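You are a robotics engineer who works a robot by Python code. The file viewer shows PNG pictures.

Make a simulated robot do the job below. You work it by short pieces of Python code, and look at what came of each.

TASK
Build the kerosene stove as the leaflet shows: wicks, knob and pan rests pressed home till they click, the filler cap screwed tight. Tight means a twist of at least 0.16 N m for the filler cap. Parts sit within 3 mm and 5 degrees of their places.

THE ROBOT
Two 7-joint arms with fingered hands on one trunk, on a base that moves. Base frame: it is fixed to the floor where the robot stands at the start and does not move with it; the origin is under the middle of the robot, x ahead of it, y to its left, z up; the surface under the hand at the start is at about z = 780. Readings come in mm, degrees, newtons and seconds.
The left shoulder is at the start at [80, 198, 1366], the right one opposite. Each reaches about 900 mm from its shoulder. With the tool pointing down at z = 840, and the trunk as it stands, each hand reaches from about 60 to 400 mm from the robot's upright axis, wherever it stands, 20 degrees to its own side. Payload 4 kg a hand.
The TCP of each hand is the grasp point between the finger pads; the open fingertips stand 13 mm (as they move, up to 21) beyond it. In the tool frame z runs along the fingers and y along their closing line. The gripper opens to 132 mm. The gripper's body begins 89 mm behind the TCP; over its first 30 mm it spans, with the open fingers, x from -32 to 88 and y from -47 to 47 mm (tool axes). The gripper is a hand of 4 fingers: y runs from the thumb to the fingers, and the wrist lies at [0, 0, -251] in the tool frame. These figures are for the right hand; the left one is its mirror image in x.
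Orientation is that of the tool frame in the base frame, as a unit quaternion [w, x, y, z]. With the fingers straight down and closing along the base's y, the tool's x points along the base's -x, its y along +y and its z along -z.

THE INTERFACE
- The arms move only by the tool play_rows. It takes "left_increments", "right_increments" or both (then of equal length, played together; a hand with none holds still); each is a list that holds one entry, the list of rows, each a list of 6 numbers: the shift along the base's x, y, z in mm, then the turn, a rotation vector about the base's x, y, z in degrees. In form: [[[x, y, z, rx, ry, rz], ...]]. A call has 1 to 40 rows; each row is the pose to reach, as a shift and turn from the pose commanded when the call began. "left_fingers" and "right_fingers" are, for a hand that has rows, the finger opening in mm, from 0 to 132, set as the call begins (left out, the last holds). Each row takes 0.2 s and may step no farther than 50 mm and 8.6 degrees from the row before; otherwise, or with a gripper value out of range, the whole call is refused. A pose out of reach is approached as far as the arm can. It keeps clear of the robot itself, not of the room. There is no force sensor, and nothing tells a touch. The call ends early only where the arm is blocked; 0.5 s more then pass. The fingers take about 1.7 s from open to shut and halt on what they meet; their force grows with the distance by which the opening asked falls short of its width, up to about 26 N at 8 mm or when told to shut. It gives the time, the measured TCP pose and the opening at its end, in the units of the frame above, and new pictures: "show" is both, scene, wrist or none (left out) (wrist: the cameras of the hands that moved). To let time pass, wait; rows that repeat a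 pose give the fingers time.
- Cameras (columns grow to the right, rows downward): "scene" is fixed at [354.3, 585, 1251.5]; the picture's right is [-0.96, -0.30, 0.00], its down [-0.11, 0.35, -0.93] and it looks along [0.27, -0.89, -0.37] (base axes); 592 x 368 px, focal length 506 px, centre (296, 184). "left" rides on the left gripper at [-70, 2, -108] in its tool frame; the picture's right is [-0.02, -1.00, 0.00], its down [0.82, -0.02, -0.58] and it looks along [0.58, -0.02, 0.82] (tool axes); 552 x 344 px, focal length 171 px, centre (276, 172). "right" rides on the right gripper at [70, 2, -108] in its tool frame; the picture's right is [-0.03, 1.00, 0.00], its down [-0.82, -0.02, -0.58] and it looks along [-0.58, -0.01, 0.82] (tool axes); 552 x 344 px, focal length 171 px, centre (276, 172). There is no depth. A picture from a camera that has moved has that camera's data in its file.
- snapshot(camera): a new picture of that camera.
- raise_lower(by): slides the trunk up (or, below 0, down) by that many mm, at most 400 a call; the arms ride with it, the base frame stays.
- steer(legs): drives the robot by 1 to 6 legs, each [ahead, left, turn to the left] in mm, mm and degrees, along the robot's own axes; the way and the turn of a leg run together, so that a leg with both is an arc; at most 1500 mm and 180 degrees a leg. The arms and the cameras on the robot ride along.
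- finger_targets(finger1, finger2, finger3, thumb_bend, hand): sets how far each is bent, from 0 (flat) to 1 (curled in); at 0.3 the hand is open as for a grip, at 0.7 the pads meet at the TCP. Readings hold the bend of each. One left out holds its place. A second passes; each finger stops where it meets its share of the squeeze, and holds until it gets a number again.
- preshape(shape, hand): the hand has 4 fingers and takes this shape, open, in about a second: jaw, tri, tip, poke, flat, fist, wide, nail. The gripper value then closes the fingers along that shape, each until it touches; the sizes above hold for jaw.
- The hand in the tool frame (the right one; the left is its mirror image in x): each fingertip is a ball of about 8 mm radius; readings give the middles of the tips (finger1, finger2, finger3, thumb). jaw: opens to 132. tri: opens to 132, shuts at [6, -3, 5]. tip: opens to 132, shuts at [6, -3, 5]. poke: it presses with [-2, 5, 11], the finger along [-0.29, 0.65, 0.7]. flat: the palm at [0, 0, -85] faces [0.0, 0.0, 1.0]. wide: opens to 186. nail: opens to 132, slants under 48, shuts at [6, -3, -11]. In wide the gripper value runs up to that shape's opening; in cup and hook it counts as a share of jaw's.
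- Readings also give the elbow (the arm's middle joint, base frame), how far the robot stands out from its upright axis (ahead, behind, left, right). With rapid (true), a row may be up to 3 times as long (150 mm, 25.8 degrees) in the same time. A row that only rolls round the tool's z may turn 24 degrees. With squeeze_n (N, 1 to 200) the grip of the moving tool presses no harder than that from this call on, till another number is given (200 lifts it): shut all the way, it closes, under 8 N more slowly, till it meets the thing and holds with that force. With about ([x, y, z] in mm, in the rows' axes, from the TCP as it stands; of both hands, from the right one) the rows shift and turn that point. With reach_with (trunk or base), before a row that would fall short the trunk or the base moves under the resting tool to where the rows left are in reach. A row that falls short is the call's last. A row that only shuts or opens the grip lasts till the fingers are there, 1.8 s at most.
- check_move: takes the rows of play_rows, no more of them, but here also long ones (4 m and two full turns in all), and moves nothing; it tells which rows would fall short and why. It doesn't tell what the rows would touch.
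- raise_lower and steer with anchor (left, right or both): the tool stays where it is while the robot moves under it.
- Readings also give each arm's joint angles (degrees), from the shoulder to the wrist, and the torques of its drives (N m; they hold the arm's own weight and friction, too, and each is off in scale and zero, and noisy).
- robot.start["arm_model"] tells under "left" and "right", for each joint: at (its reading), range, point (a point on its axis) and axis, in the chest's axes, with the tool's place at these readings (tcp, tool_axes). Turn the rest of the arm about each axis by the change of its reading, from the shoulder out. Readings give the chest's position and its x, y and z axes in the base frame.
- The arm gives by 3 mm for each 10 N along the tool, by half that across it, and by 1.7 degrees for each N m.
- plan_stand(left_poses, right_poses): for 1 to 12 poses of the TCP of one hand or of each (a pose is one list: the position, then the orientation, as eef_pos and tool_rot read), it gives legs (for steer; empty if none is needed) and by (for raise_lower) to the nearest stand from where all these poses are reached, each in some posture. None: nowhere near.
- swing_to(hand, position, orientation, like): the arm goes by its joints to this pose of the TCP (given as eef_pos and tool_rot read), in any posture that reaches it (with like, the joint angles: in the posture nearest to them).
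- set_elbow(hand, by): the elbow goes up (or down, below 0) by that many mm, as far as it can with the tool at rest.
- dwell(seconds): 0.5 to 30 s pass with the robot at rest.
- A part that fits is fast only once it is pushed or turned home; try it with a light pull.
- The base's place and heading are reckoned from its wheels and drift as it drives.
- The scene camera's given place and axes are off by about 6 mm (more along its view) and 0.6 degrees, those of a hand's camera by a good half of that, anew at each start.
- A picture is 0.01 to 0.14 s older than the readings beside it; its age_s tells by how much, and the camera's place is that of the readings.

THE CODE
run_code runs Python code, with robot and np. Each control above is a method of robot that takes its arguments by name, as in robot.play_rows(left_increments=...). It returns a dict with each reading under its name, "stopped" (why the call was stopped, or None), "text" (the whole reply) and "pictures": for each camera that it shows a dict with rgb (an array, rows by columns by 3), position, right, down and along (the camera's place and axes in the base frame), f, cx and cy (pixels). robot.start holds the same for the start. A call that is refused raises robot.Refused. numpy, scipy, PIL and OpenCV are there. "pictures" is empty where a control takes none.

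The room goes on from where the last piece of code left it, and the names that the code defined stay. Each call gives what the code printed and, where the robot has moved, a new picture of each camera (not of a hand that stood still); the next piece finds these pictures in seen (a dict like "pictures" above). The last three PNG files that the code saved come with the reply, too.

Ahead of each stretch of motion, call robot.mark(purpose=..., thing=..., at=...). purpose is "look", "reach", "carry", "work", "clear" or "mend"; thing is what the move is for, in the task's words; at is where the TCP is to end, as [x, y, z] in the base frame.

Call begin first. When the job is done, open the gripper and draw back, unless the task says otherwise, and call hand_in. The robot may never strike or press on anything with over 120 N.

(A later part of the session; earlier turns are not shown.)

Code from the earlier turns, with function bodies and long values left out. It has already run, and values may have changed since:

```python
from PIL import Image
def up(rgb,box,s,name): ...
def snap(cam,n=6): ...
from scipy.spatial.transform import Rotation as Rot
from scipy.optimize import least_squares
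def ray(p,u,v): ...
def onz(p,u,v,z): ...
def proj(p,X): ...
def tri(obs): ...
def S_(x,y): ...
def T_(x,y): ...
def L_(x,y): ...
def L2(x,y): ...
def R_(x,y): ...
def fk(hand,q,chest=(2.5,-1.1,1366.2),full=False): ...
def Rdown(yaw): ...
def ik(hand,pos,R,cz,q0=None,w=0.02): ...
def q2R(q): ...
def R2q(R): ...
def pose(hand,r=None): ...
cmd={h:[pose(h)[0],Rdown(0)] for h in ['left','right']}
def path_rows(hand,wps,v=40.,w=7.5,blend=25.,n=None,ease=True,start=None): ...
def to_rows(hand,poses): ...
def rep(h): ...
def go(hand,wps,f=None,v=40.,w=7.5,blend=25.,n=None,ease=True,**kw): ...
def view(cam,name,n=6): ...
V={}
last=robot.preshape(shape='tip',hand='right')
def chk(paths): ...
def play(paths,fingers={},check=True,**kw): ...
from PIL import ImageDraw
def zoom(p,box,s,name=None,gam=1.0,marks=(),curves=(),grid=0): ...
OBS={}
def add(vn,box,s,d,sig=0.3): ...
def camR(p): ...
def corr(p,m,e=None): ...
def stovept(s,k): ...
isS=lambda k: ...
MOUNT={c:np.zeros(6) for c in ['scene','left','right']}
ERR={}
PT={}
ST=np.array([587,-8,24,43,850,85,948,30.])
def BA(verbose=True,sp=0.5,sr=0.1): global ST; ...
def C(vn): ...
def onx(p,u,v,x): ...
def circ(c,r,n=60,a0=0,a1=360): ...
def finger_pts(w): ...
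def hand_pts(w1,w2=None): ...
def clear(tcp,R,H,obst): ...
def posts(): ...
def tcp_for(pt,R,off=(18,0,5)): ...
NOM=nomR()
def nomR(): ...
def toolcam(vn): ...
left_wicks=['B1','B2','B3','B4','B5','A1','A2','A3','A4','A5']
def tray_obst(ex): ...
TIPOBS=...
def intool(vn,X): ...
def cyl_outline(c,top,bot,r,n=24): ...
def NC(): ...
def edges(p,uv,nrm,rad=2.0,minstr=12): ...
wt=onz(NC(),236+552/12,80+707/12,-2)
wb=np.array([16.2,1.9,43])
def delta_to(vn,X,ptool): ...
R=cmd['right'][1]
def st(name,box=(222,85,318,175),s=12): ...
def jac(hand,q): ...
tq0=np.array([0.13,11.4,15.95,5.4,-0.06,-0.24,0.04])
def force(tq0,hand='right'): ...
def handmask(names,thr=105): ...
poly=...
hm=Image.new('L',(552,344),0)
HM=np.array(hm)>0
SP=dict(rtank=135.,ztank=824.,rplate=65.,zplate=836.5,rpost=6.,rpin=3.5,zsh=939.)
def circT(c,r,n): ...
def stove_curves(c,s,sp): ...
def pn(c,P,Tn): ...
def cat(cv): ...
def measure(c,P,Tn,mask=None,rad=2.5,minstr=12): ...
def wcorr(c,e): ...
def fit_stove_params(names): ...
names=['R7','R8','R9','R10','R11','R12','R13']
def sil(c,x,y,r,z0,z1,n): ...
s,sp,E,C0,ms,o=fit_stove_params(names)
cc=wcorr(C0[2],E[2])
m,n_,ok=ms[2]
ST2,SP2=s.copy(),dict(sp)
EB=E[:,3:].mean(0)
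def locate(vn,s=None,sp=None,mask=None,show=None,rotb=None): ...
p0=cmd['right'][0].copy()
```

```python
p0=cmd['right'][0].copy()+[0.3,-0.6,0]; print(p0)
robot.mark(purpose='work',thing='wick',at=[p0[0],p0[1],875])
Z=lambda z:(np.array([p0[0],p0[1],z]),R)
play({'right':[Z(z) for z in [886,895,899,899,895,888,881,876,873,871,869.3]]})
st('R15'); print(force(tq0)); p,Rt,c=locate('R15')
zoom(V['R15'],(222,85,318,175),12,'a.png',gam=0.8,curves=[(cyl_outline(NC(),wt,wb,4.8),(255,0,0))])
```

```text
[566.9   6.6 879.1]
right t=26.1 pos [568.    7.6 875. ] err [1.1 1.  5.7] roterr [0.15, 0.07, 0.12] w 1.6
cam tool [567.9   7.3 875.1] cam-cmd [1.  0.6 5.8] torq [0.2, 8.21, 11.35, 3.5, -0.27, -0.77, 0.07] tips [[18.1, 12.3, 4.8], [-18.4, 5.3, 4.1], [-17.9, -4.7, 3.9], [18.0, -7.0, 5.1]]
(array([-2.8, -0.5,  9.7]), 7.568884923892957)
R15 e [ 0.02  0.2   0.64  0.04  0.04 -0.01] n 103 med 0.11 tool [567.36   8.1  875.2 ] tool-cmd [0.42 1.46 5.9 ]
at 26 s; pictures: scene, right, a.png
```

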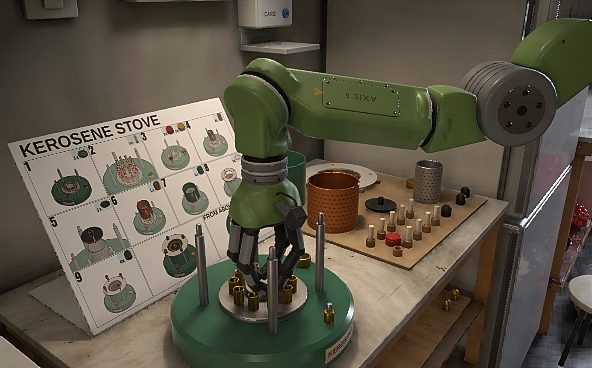

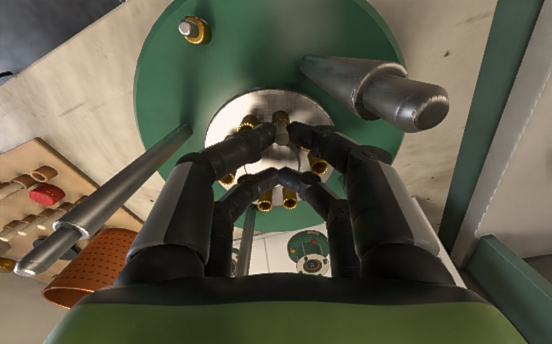

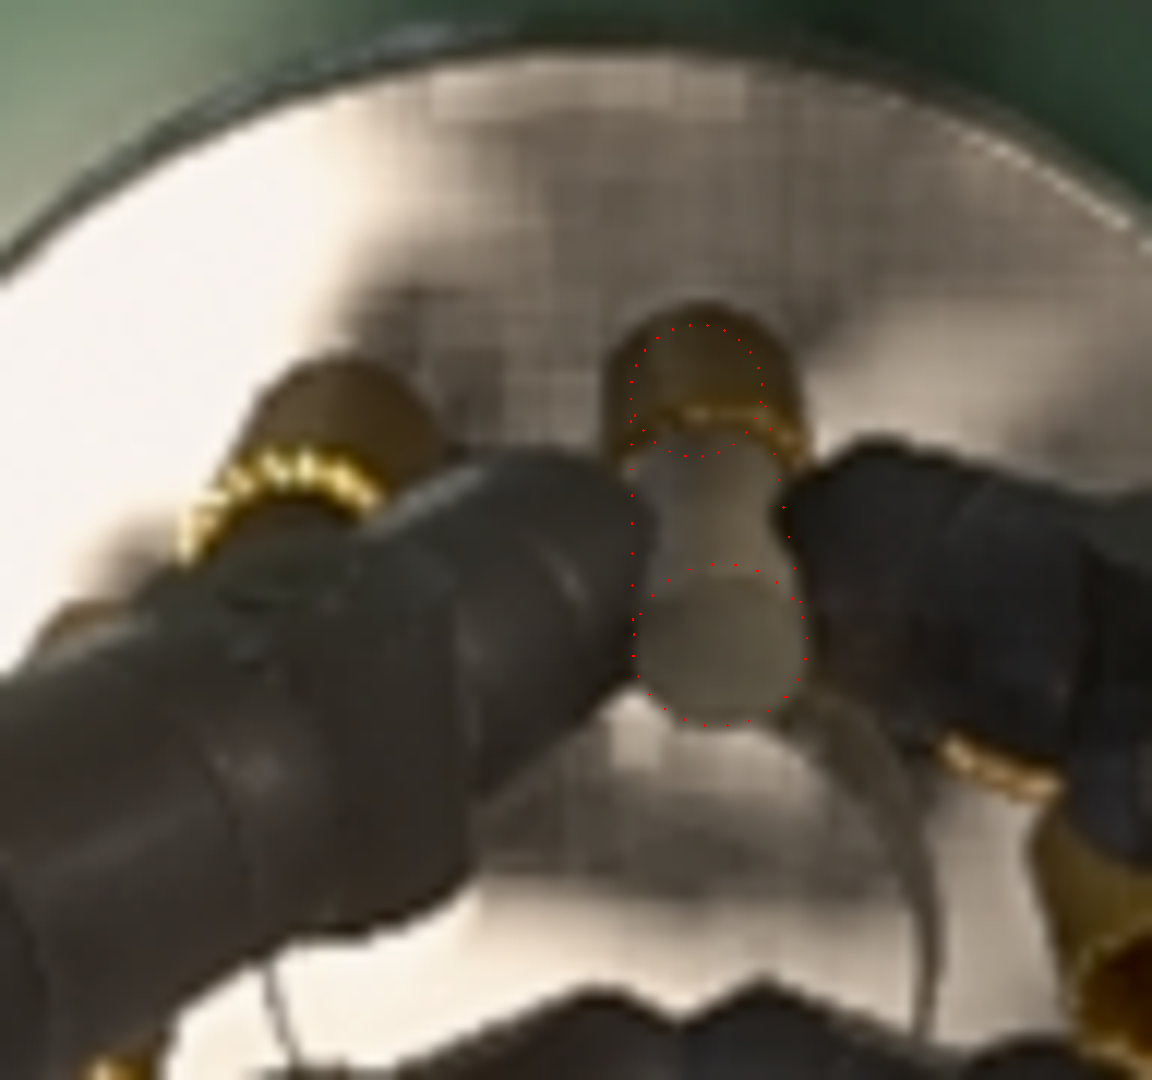

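```python
play({'right':[Z(z) for z in [871,873,874,874.3,876,878,879.5]]},{'right':0},squeeze_n=2)
st('R16'); print(force(tq0)); p,Rt,c=locate('R16')
t=stovept(ST2,'t3')
zoom(V['R16'],(222,85,318,175),12,'a.png',gam=0.8,curves=[(cyl_outline(NC(),wt,wb,4.8),(255,0,0)),proj(c,circ([556.1,21.0,877.3],4.8,30))])
```

```text
right t=27.8 pos [568.1   6.6 878.6] err [ 1.2 -0.  -0.9] roterr [-0.22, 0.08, 0.23] w 2.6
cam tool [568.3   6.5 880.2] cam-cmd [ 1.4 -0.2  0.7] torq [0.67, 12.48, 16.94, 5.74, -0.41, -0.31, 0.02] tips [[18.0, 14.3, 6.8], [-18.5, 7.4, 3.8], [-18.0, -7.1, 3.9], [17.6, -7.6, 4.2]]
(array([ 0.2,  1.5, -2.4]), -1.962176801116581)
R16 e [-0.39  0.28 -1.06  0.07  0.16 -0.07] n 107 med 0.1 tool [567.1    7.41 878.54] tool-cmd [ 0.16  0.77 -0.96]
at 28 s; pictures: scene, right, a.png
```

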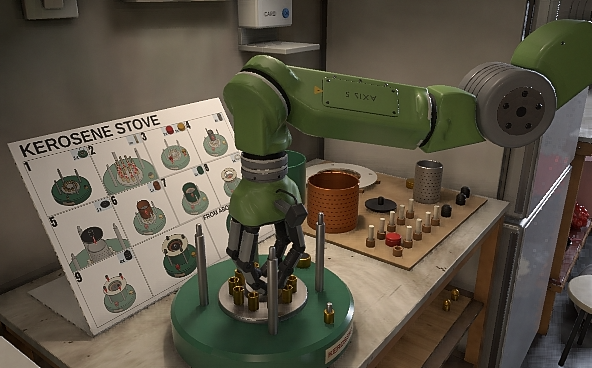

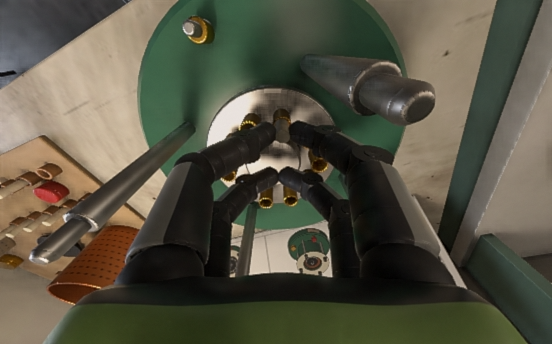

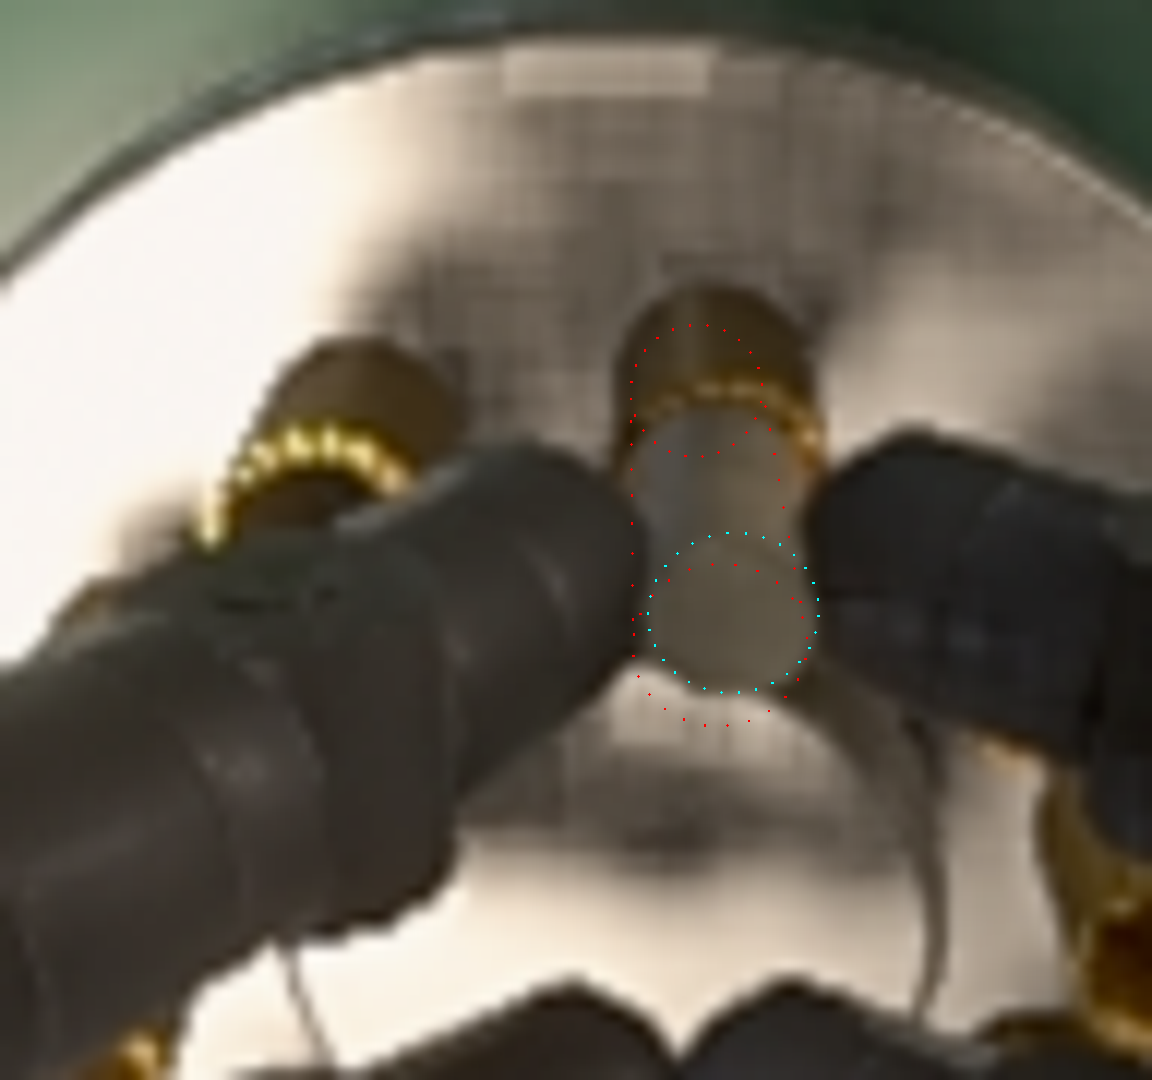

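```python
EDGEV=['R7','R8','R9','R10','R14','R16']; SPK=['rtank','ztank','rplate','zplate','rpost']; SP=dict(SP2)
def BA2(verbose=True,sp=0.6,sr=0.1):
    global ST
    vns=sorted({v for v,k in OBS}|set(EDGEV)); hv=[v for v in vns if V[v]['cam']!='scene']
    cnt={}
    for v,k in OBS: cnt.setdefault(k,[]).append(v)
    pk=[k for k in cnt if not isS(k) and len(cnt[k])>1]
    for k in pk:
        if k not in PT: PT[k]=tri([(C(v),*OBS[(v,k)][:2]) for v in cnt[k]])[0]
    x0=np.r_[np.concatenate([MOUNT[c] for c in MOUNT]),np.concatenate([ERR.get(v,np.zeros(6)) for v in hv]),ST,[SP[k] for k in SPK],np.concatenate([PT[k] for k in pk])]
    ms={}
    for v in EDGEV:
        if 'ms' not in V[v]:
            if 'loc' not in V[v]: locate(v)
            cc=V[v]['loc'][2]; V[v]['ms']=measure(cc,*cat(stove_curves(cc,ST2,SP2)),HM,1.2)
        ms[v]=V[v]['ms']
    def un(x):
        M={c:x[6*i:6*i+6] for i,c in enumerate(MOUNT)}; o=18
        E={v:x[o+6*i:o+6*i+6] for i,v in enumerate(hv)}; o+=6*len(hv)
        s=x[o:o+8]; o+=8; q=dict(SP); q.update(zip(SPK,x[o:o+5])); o+=5
        return M,E,s,q,{k:x[o+3*i:o+3*i+3] for i,k in enumerate(pk)}
    keys=[(v,k) for v,k in OBS if isS(k) or k in pk]
    def f(x):
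        M,E,s,q,Pp=un(x); Cc={v:corr(V[v],M[V[v]['cam']],E.get(v)) for v in vns}; r=[]
        for v,k in keys:
            u,w,sg=OBS[(v,k)]; r.append((proj(Cc[v],stovept(s,k) if isS(k) else Pp[k])-[u,w])/sg)
        Nc=corr(NOM,M['right'])
        for v,i,u,w in TIPOBS: r.append((proj(Nc,V[v]['tips'][i])-[u,w])/0.7)
        r.append(M['scene']/[6,6,10,.6,.6,.6])
        for c in['left','right']: r.append(M[c]/[3,3,4,.4,.4,.4])
        for v in hv: r.append(E[v]/[sp,sp,sp,sr,sr,sr])
        for v,(m,n,ok) in ms.items():
            P,_=cat(stove_curves(Cc[v],s,q)); r.append(((proj(Cc[v],P)-m)*n).sum(1)[ok]/0.6)
        return np.concatenate(r)
    s=least_squares(f,x0,loss='soft_l1',f_scale=1.0,max_nfev=25)
    M,E,ST,q,Pp=un(s.x); MOUNT.update(M); ERR.update(E); PT.update(Pp); SP.update(q)
    sd=np.sqrt(np.diag(np.linalg.inv(s.jac.T@s.jac)))
    with np.printoptions(precision=2):
        print('cost',s.cost,len(s.fun)-len(x0))
        for i,c in enumerate(M): print(c,M[c],'+-',sd[6*i:6*i+6])
        for v in E: print(v,E[v])
        o=18+6*len(hv); print('stove',ST,'+-',sd[o:o+8],{k:round(float(v),2) for k,v in SP.items()})
        for i,(v,k) in enumerate(keys):
            if np.abs(s.fun[2*i:2*i+2]).max()>2: print(' res',v,k,s.fun[2*i:2*i+2]*OBS[(v,k)][2])
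        print('tips',s.fun[2*len(keys):2*len(keys)+2*len(TIPOBS)]*0.7)
    print({k:np.round(v,1).tolist() for k,v in Pp.items()})
BA2()
ST2,SP2,EB=ST.copy(),dict(SP),np.zeros(3)
print(NC()['position'])
wt=onz(NC(),236+552/12,80+707/12,-2); print(wt)
for n in ['R10','R12','R15','R16']:
    p,Rt,c=locate(n); print(p+Rt@wt, stovept(ST,'t3'))
```

```text
R7 e [-0.08 -0.04 -0.12  0.05 -0.    0.04] n 136 med 0.1 tool [568.55   9.7  928.49] tool-cmd [ 1.61  3.05 48.99]
R8 e [-0.09  0.56  0.26  0.    0.04 -0.04] n 119 med 0.11 tool [565.8    9.92 904.29] tool-cmd [-1.13  3.27 24.79]
R9 e [-0.32 -0.45 -0.39 -0.07  0.03  0.01] n 113 med 0.11 tool [567.01   8.61 885.24] tool-cmd [0.07 1.97 5.74]
R10 e [ 0.23 -1.3   0.25  0.03  0.02 -0.05] n 106 med 0.1 tool [567.22   8.79 876.85] tool-cmd [ 0.28  2.14 -2.65]
cost 113.75792836922471 871
scene [4.76 1.45 4.3  0.67 0.12 0.01] +- [1.76 2.06 2.41 0.14 0.12 0.13]
left [ 0.15 -5.33 -2.41 -0.2  -0.02 -0.2 ] +- [1.15 1.2  0.95 0.14 0.13 0.13]
right [-1.73  4.72  2.47 -0.1   0.01 -0.04] +- [0.3  0.3  1.05 0.06 0.07 0.09]
L0 [-0.8   0.18  0.1   0.01  0.04 -0.  ]
L2 [ 0.83 -0.32 -0.15 -0.02 -0.04 -0.01]
R0 [ 0.18  0.62 -1.14 -0.09  0.14  0.03]
R10 [-0.68  1.09  0.42  0.02 -0.04  0.03]
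R14 [ 0.83  0.05 -0.96 -0.02 -0.01  0.09]
R16 [-0.02 -0.85  0.55  0.16 -0.06  0.  ]
R2 [-0.    0.03  0.08  0.01 -0.02  0.  ]
R3 [-0.32 -0.47  0.47 -0.08  0.06 -0.03]
R4 [ 0.1  -0.19 -0.11  0.01  0.01 -0.03]
R7 [ 0.09  0.09 -0.12  0.    0.03 -0.04]
R8 [ 0.23 -0.08 -0.54  0.02 -0.   -0.  ]
R9 [-0.47 -0.08  0.42 -0.01 -0.06 -0.05]
stove [582.4  -12.51  20.56  42.07 858.8   84.74 954.96  29.6 ] +- [0.59 0.47 0.19 0.17 1.03 0.28 1.01 0.11] {'rtank': 132.23, 'ztank': 824.15, 'rplate': 64.09, 'zplate': 839.13, 'rpost': 6.39, 'rpin': 3.5, 'zsh': 939.0}
 res R3 knob [0.1  0.82]
 res S3 knob [1.39 1.01]
 res R3 pd [1.86 0.23]
 res R7 t0 [0.6  0.08]
 res R7 pb [0.75 0.02]
tips [ 0.48  1.24 -0.27  0.46 -0.88  0.11  0.14 -0.54 -0.81 -0.23  0.21  0.3
  0.39 -0.95  0.31 -0.15]
{'B5': [353.7, -432.2, 828.4], 'B4': [368.8, -393.0, 828.3], 'B3': [384.2, -354.0, 828.1], 'B2': [399.5, -314.8, 828.5], 'B1': [414.7, -275.7, 828.5], 'A5': [407.6, -453.5, 828.4], 'A4': [423.0, -414.1, 828.4], 'A2': [453.5, -335.8, 828.9], 'A1': [468.6, -297.1, 828.9], 'knob': [428.5, -316.3, 802.9], 'sp1': [496.2, -258.8, 779.7], 'A3': [438.2, -375.0, 828.6], 'sp2': [535.7, -237.5, 779.8], 'stem': [476.6, 16.2, 857.2], 'neck': [553.8, -119.1, 845.4]}
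[  64.2    0.1 -107.2]
[16.6  2.6 -2. ]
R10 e [ 0.44 -1.29  0.18  0.03  0.05 -0.06] n 108 med 0.11 tool [567.87   8.23 877.21] tool-cmd [ 0.94  1.58 -2.29]
[556.7  20.9 879.2] [556.2  20.4 858.8]
R12 e [ 0.15  0.13 -0.82  0.01 -0.03 -0.02] n 102 med 0.1 tool [567.91   7.91 875.28] tool-cmd [ 0.97  1.27 -4.22]
[556.8  20.5 877.3] [556.2  20.4 858.8]
R15 e [ 0.22  0.18  0.55  0.04  0.07 -0.  ] n 106 med 0.11 tool [568.     7.53 875.53] tool-cmd [ 1.06  0.89 -3.97]
[556.9  20.2 877.5] [556.2  20.4 858.8]
R16 e [-0.21  0.25 -1.1   0.07  0.19 -0.05] n 108 med 0.1 tool [567.74   6.83 878.92] tool-cmd [ 0.8   0.19 -0.58]
[556.6  19.5 880.9] [556.2  20.4 858.8]
at 28 s; pictures: none, as the robot has not moved
```

```python
OFF=np.array([0.7,1.4,1.2]); GO=(17.6,2.5,-1.5); WTOP=877.5
yaws=np.arange(-90,181,5); CL={}
def hold_pts():
    H=hand_pts(4,-4); H[H[:,0]>0,1]+=2.5; return np.vstack([H,hand_pts(18)])
Hs=hold_pts()
for k in range(10):
    t=stovept(ST,'t%d'%k)
    for y in yaws:
        R=Rdown(y); tcp=tcp_for([t[0],t[1],WTOP],R,GO)
        CL[k,y]=(clear(tcp,R,Hs,posts()),[clear(tcp,R,Hs,[(*stovept(ST,'t%d'%j)[:2],WTOP,5)]) if j!=k else 99 for j in range(10)])
import functools
def best(k,placed):
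    b=(1e9,None,None)
    for y in yaws:
        cp,cw=CL[k,y]; w=min([cw[j] for j in placed]+[20])
        cost=abs(y-10)*0.02+max(0,9-cp)**2*0.3+max(0,4-w)**2*0.5
        if cost<b[0]: b=(cost,int(y),(round(cp,1),round(w,1)))
    return b
@functools.lru_cache(None)
def plan(pl):
    if len(pl)==10: return 0,()
    o=[]
    for k in range(10):
        if k in pl: continue
        b=best(k,pl); c,s=plan(tuple(sorted(pl+(k,)))); o.append((c+b[0],((k,b[1],b[2]),)+s))
    return min(o)
print(plan((3,)))
left_wicks.remove('B1')
for k in left_wicks:
    print(k,[round(clear(tcp_for(PT[k],Rdown(y),GO),Rdown(y),np.vstack([hand_pts(22),hand_pts(4,-4)]),tray_obst(k))) for y in range(-90,181,15)])
print(list(range(-90,181,15)))
```

```text
(np.float64(21.86374628243623), ((2, 10, (np.float64(15.2), np.float64(12.7))), (5, 10, (np.float64(21.8), np.float64(11.9))), (4, 105, (np.float64(9.9), np.float64(4.2))), (1, 130, (np.float64(8.6), np.float64(1.0))), (0, -90, (np.float64(8.4), np.float64(6.2))), (7, 85, (np.float64(9.4), np.float64(9.9))), (8, 155, (np.float64(12.8), np.float64(3.8))), (6, -50, (np.float64(8.6), np.float64(1.0))), (9, 45, (np.float64(9.6), np.float64(4.3)))))
B2 [-9, -9, -2, 4, 2, 1, 5, 0, 3, 11, 11, 11, 11, 11, 11, 9, 5, 5, 8]
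B3 [-9, -9, -2, 4, 1, 1, 5, 0, -7, -9, -7, -6, -9, -9, -3, 6, 1, 1, 5]
B4 [-9, -9, -3, 4, 2, 1, 5, 0, -7, -9, -7, -6, -9, -9, -2, 6, 2, 1, 5]
B5 [6, 5, 3, 4, 5, 5, 5, 0, -7, -9, -7, -6, -9, -9, -3, 7, 2, 1, 5]
A1 [-9, -9, -2, 6, 1, 0, 5, 1, 5, 14, 14, 19, 17, 16, 13, 8, 5, 5, 8]
A2 [-9, -9, -2, 7, 2, 1, 5, 2, -7, -9, -8, -6, -9, -9, -2, 4, 1, 1, 5]
A3 [-9, -9, -2, 7, 2, 1, 5, 2, -7, -9, -7, -6, -9, -9, -3, 4, 2, 1, 5]
A4 [-9, -9, -2, 7, 2, 1, 5, 2, -7, -9, -7, -6, -9, -9, -3, 4, 1, 1, 5]
A5 [17, 20, 14, 9, 5, 5, 8, 2, -7, -9, -7, -5, -9, -9, -2, 4, 2, 1, 5]
[-90, -75, -60, -45, -30, -15, 0, 15, 30, 45, 60, 75, 90, 105, 120, 135, 150, 165, 180]
at 28 s; pictures: none, as the robot has not moved
```

```python
placed=[3]
def stove_obst(ex=None): return posts()+[(*stovept(ST,'t%d'%j)[:2],WTOP,5) for j in placed if j!=ex]
def path_clear(ps,H,obst):
    ps=[tuple(cmd['right'])]+list(ps); m=1e9
    for (a,Ra),(b,Rb) in zip(ps[:-1],ps[1:]):
        for u in (0.33,0.66,1): m=min(m,clear(a+(b-a)*u+OFF,Rb if u>.5 else Ra,H,obst))
    return round(m,1)
def yaw_of(R): return np.degrees(np.arctan2(-R[0,1],R[1,1]))
def to_wick(k,yaw,ex):
    R0=cmd['right'][1]; p0=cmd['right'][0]; R=Rdown(yaw); g=tcp_for(PT[k],R,GO)-OFF
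    y0=yaw_of(R0); y0=y0+360 if y0<-120 else y0
    Ry=lambda u:Rdown(y0+(yaw-y0)*u)
    mid=np.array([500,-150,990.]) if p0[1]>-100 else None
    top=np.array([p0[0],p0[1],992.]); e=np.array([g[0]+8,g[1]+15,915.])
    ps=path_rows('right',[([p0[0],p0[1],955],R0),(top+[-5,-12,0],Ry(.06)),(mid,Ry(.5)),(e,Ry(.97)),(g+[0,0,35],R)],v=42,w=7.8,blend=22,ease=True)
    ps=ps[:-1]+[(g+[0,0,z],R) for z in (30,16,6,0)]
    print('rows',len(ps),'clear',path_clear(ps,hand_pts(22),stove_obst(ex)),path_clear(ps,hand_pts(22),tray_obst(k)))
    return ps,g
ps,g=to_wick('A1',0,3)
print(np.array([p for p,R in ps]))
robot.mark(purpose='clear',thing='wick',at=(cmd['right'][0]+[0,0,5]).tolist())
play({'right':[(cmd['right'][0]+[0,0,z],cmd['right'][1]) for z in (0,0.5,3)]},{'right':21},squeeze_n=15)
ps,g=to_wick('A1',0,3)
robot.mark(purpose='reach',thing='wick',at=g.tolist())
play({'right':ps})
def look_pick(n,k):
    view('right',n); c=C(n); print('wick in tool',intool(n,PT[k]))
    zoom(V[n],(236,90,326,170),10,'a.png',gam=0.7,curves=[proj(c,circ(PT[k],4.8,30)),(proj(NC(),circ(GO,4.8,30)),(255,0,0))])
look_pick('R17','A1'); view('scene','S17'); zoom(V['S17'],(215,235,325,330),10,'b.png')
```

```text
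rows 17 clear 21.5 4.6
[[ 566.9    6.6  892.4]
 [ 566.9    6.6  927.9]
 [ 565.3    2.6  965.9]
 [ 557.1  -16.6  990.3]
 [ 542.3  -51.2  991.4]
 [ 527.1  -86.8  990.9]
 [ 511.8 -122.3  990.4]
 [ 500.5 -157.5  984.7]
 [ 498.  -191.4  967.2]
 [ 496.4 -225.3  948.5]
 [ 494.8 -259.2  929.8]
 [ 492.1 -286.6  906.1]
 [ 487.3 -297.6  873.5]
 [ 485.5 -301.   856.2]
 [ 485.5 -301.   842.2]
 [ 485.5 -301.   832.2]
 [ 485.5 -301.   826.2]]
right t=29.5 pos [567.5   6.7 882.2] err [ 0.6  0.1 -0.3] roterr [-0.11, 0.04, 0.23] w 19.7
rows 16 clear 21.5 4.6
right t=34.1 pos [ 486.5 -302.   825.6] err [ 1.  -1.  -0.6] roterr [-0.11, 0.23, -0.11] w 20.0
wick in tool [17.4  4.6 -1.9]
at 34 s; pictures: scene, right, a.png, b.png
```

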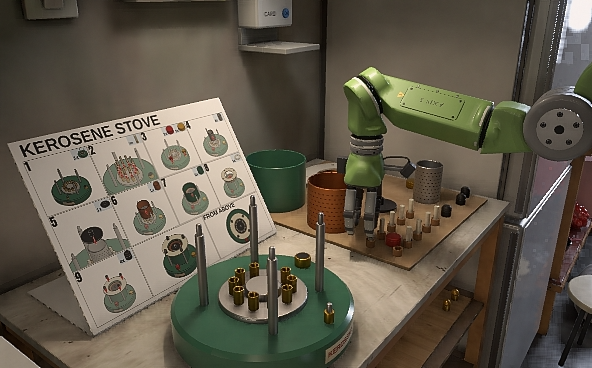

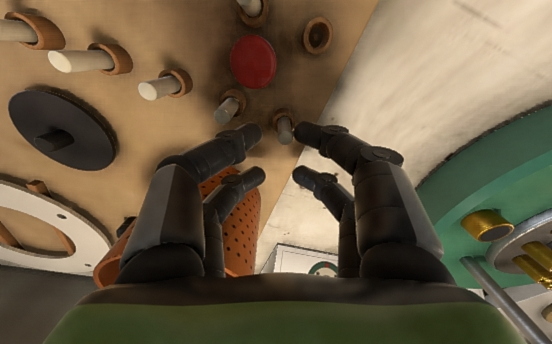

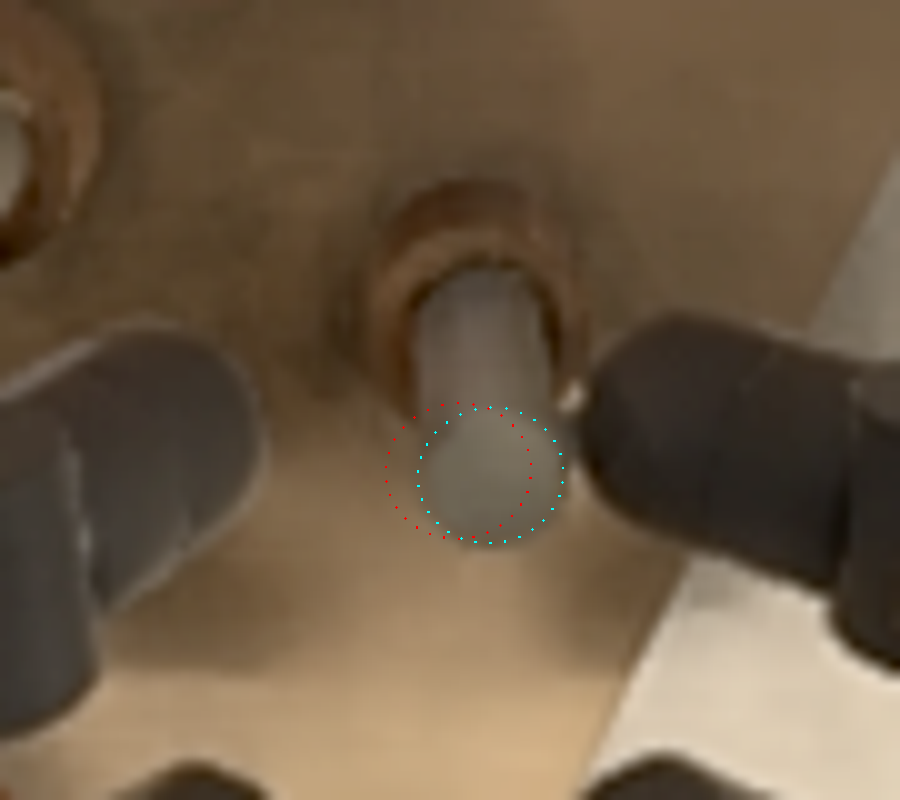

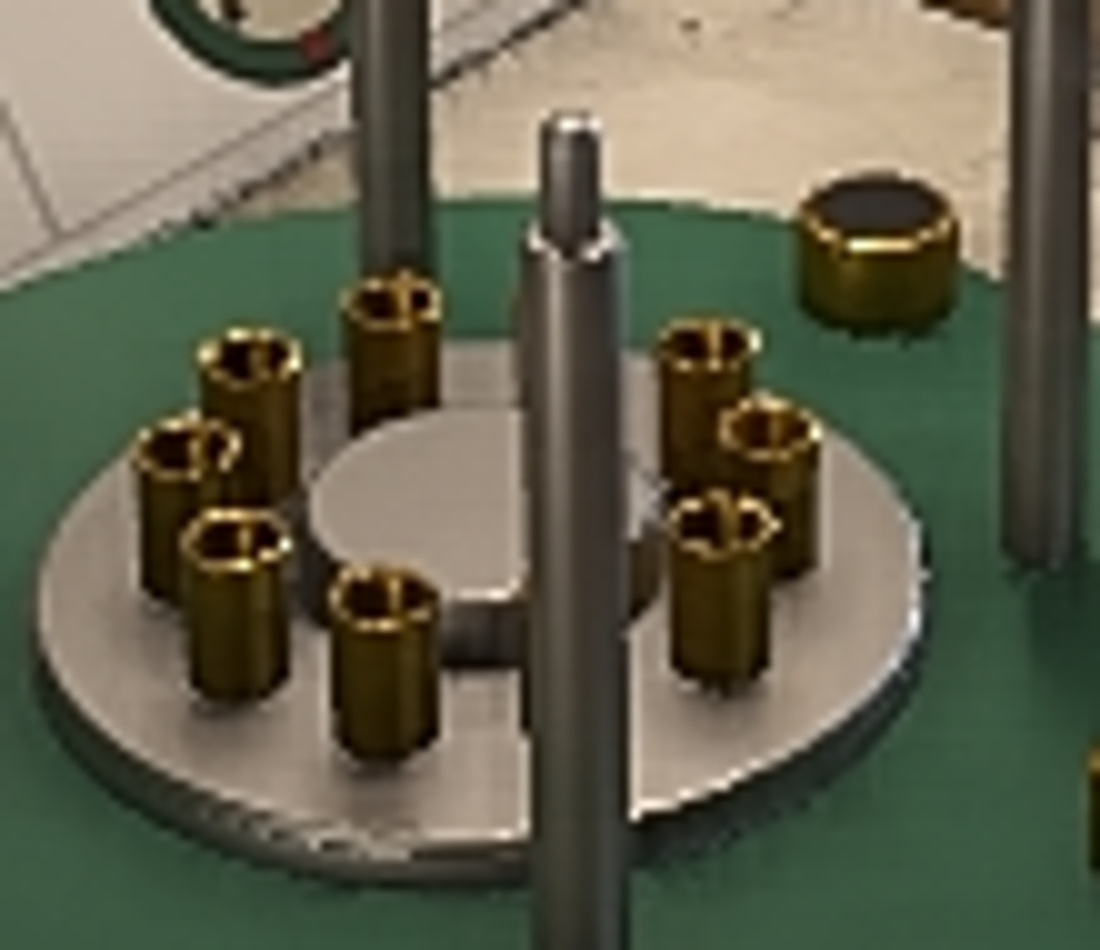

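```python
def grip(n,k,uv=None,sq=15,pre=None):
    w=intool(n,PT[k]) if uv is None else onz(NC(),236+uv[0]/10,90+uv[1]/10,intool(n,PT[k])[2])
    d=w-np.array(GO); d[2]=0; R=cmd['right'][1]; p=cmd['right'][0]+R@d
    print('shift',R@d)
    play({'right':[(p,R)]*4},{'right':0},squeeze_n=sq)
    print(last['right_fingertips'])
def look_held(n,k):
    view('right',n); c=C(n); print('wick in tool (old place)',intool(n,PT[k]))
    zoom(V[n],(236,90,326,170),10,'a.png',gam=0.7,curves=[proj(c,circ(PT[k],4.8,30)),(proj(NC(),circ(GO,4.8,30)),(255,0,0))])
grip('R17','A1',(493,477))
look_held('R18','A1')
```

```text
shift [0.2 2.3 0. ]
right t=35.3 pos [ 487.  -297.9  825.9] err [ 1.3  0.8 -0.3] roterr [-0.11, 0.23, -0.11] w 1.2
[[18.7, 11.6, 5.4], [-17.5, 4.8, 3.0], [-18.0, -5.2, 4.4], [18.0, -9.2, 5.9]]
wick in tool (old place) [17.8  1.5 -1.3]
at 35 s; pictures: scene, right, a.png
```

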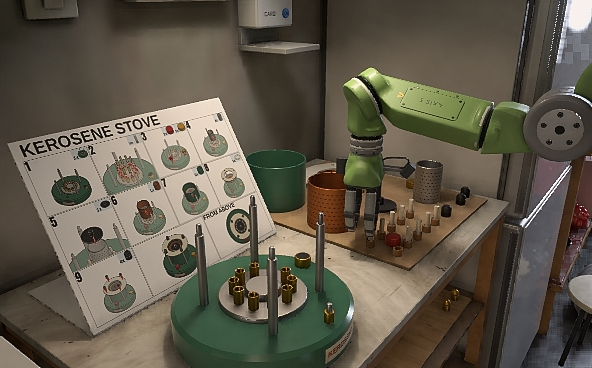

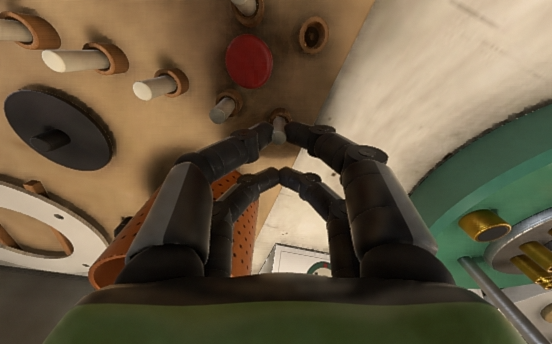

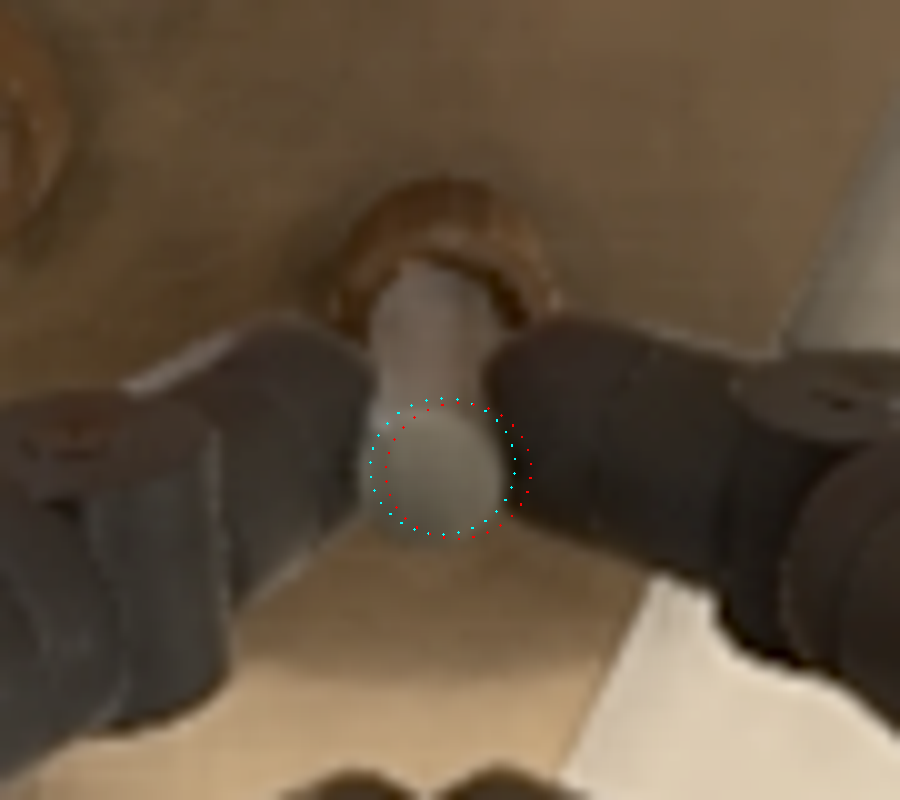

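```python
WL=41.
def set_wick(top_uv,z,bot_uv=None,box=(236,90),s=10):
    global wt,wb
    wt=onz(NC(),box[0]+top_uv[0]/s,box[1]+top_uv[1]/s,z)
    wb=wt+[0,0,WL] if bot_uv is None else onz(NC(),box[0]+bot_uv[0]/s,box[1]+bot_uv[1]/s,z+WL)
    print('wt',wt,'wb',wb)
def held_pts(): return np.vstack([hold_pts(),np.c_[np.linspace(wt,wb-[0,0,5],5),np.full(5,5)]])
def to_tube(k,yaw,h=24):
    R0=cmd['right'][1]; p0=cmd['right'][0]; R=Rdown(yaw); t=stovept(ST,'t%d'%k)
    hov=t+[0,0,h]-R@wb-OFF; y0=yaw_of(R0); y0=y0+360 if y0<-120 else y0
    Ry=lambda u:Rdown(y0+(yaw-y0)*u)
    first=[(p0+[0,0,z],R0) for z in (3,11,26)]
    a=p0+[4,10,80]; b=np.array([505,-150,1000.]); c=np.array([hov[0]-5,hov[1]-12,1010.])
    ps=first+path_rows('right',[(p0+[0,0,50],R0),(a,Ry(.05)),(b,Ry(.55)),(c,R),([hov[0],hov[1],975],R),(hov,R)],v=40,w=7.6,blend=20,start=first[-1])
    print('rows',len(ps),'clear',path_clear(ps,held_pts(),stove_obst()),path_clear(ps[3:],held_pts(),tray_obst(None)))
    robot.mark(purpose='carry',thing='wick',at=(hov-[0,0,h]).tolist())
    play({'right':ps})
def look_tube(n,k,scene=True):
    view('right',n); p,Rt,c=locate(n); t=stovept(ST,'t%d'%k); print('tube in tool',Rt.T@(t-p),'wb',wb,'wt',wt)
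    zoom(V[n],(246,90,316,160),15,'a.png',gam=0.7,curves=[proj(c,circ(stovept(ST,'t%d'%j),7.3,30)) for j in range(10)]+[(cyl_outline(NC(),wt,wb,4.8),(255,0,0))])
    if scene:
        view('scene','S'+n[1:]); cs=C('S'+n[1:]); u,v=proj(cs,p+Rt@wb).astype(int)
        zoom(V['S'+n[1:]],(u-25,v-40,u+25,v+35),14,'b.png',curves=[(cyl_outline(cs,p+Rt@wt,p+Rt@wb,4.8),(255,0,0)),proj(cs,circ(t,7.3,30))])
set_wick((432,474),-1.6); wb[1]+=0.5
left_wicks.remove('A1')
to_tube(2,10); look_tube('R19',2)
```

```text
wt [17.6  0.7 -1.6] wb [17.6  0.7 39.4]
rows 18 clear 17.8 9.0
right t=40.1 pos [598.5  31.7 920.5] err [ 1.1  1.8 -0.5] roterr [-0.11, -0.01, -0.02] w 1.1
R19 e [ 1.36 -1.88  0.15 -0.14  0.05  0.42] n 144 med 0.2 tool [598.19  29.55 920.63] tool-cmd [ 0.83 -0.4  -0.38]
tube in tool [17.3  3.1 61.9] wb [17.6  1.2 39.4] wt [17.6  0.7 -1.6]
at 40 s; pictures: scene, right, a.png, b.png
```

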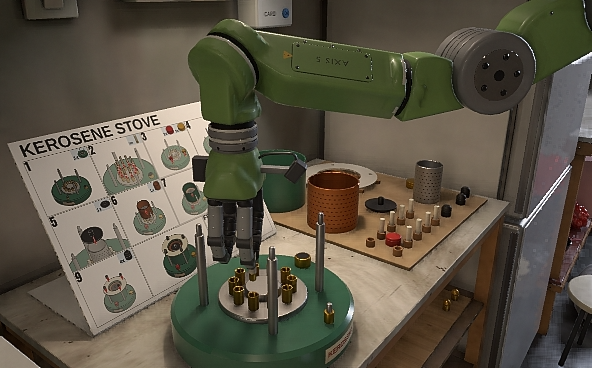

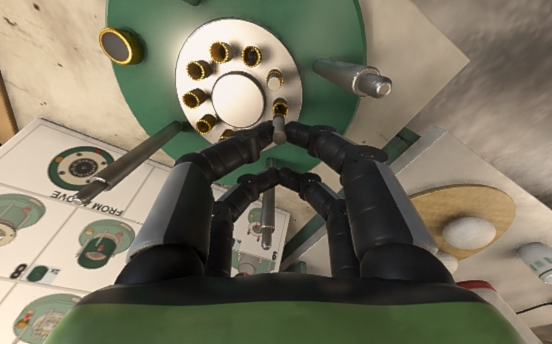

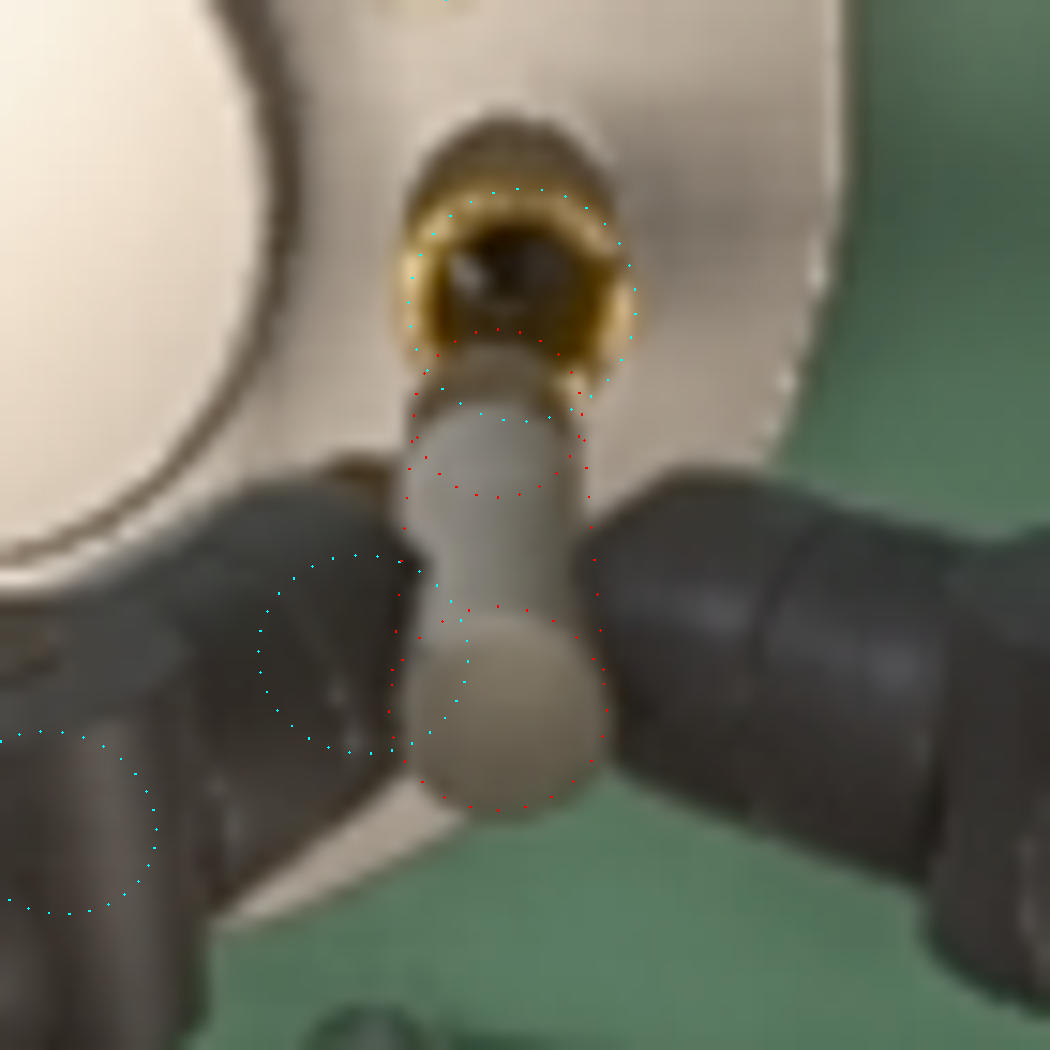

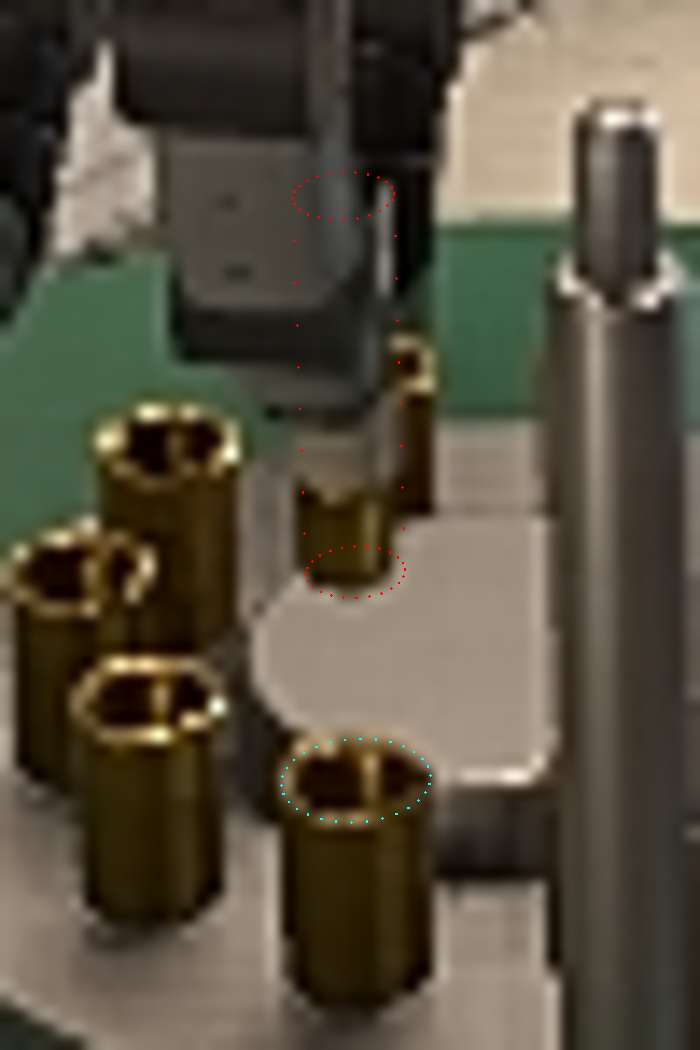

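```python
WL=40.
TQ={}
def insert(n,k,tube_uv=None,press=4.6):
    global tq0,zseat
    p,Rt,c=V[n]['loc']; t=stovept(ST,'t%d'%k)
    if tube_uv is not None:
        t2=onz(c,246+tube_uv[0]/15,90+tube_uv[1]/15,t[2]); print('pick-model',t2-t); t=t2
    tq0=np.array(last['right_joint torques']); R=cmd['right'][1]; p0=cmd['right'][0].copy()
    mouth=p0+t-(p+Rt@wb); seat=p0+np.array([t[0],t[1],WTOP])-(p+Rt@wt); print('shift',mouth-p0,seat-p0)
    zseat=seat[2]; h=p0[2]-mouth[2]; L=mouth[2]-seat[2]
    robot.mark(purpose='work',thing='wick',at=(seat+OFF).tolist())
    xy=lambda u,z:(np.r_[(mouth+(seat-mouth)*u)[:2],z],R)
    ps=[(np.r_[(p0+(mouth-p0)*0.6)[:2],p0[2]-h*0.2],R),xy(0,mouth[2]+h*0.45),xy(0,mouth[2]+4),xy(0,mouth[2]+0.5),xy(0,mouth[2]-3),xy(.4,mouth[2]-8),xy(.8,mouth[2]-14),xy(1,seat[2]+3),xy(1,seat[2]),xy(1,seat[2]-press/2),xy(1,seat[2]-press)]
    play({'right':ps})
def look_seat(n,k):
    view('right',n); p,Rt,c=locate(n); t=stovept(ST,'t%d'%k); print('force',force(tq0),'wick top if unslipped',p+Rt@wt,'tube',t,last['right_fingertips'])
    zoom(V[n],(246,90,316,160),12,'a.png',gam=0.7,curves=[proj(c,circ([t[0],t[1],WTOP],4.8,30)),proj(c,circ(t,7.3,30)),(proj(NC(),circ(wt,4.8,30)),(255,0,0))])
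set_wick((505,716),-1.6,(494,424),(246,90),15)
insert('R19',2,(517,302)); look_seat('R20',2)
cc=V['R19']['loc'][2]; m,n_,ok=measure(cc,*cat(stove_curves(cc,ST,SP)),HM,1.2)
zoom(V['R19'],(70,0,420,260),4,'b.png',curves=[proj(cc,cat(stove_curves(cc,ST,SP))[0]),(m[ok],(255,0,0))])
```

```text
wt [17.3  1.1 -1.6] wb [17.4  1.  38.4]
pick-model [-0.3 -0.4  0. ]
shift [ -0.6   1.7 -23.4] [ -0.7   1.6 -44.8]
right t=42.6 pos [598.6  32.6 875.1] err [2.  1.  3.5] roterr [0.01, -0.11, -0.02] w 1.3
R20 e [ 0.55 -1.67 -0.11 -0.12  0.23  0.09] n 113 med 0.19 tool [597.73  31.32 875.38] tool-cmd [ 1.11 -0.26  3.73]
force (array([-1.1,  1. ,  6.3]), 5.86647152694143) wick top if unslipped [580.5  29.3 877. ] tube [580.5  29.5 858.8] [[18.7, 11.6, 5.4], [-17.9, 5.2, 3.4], [-18.3, -5.6, 3.4], [18.3, -7.7, 4.1]]
at 43 s; pictures: scene, right, a.png, b.png
```

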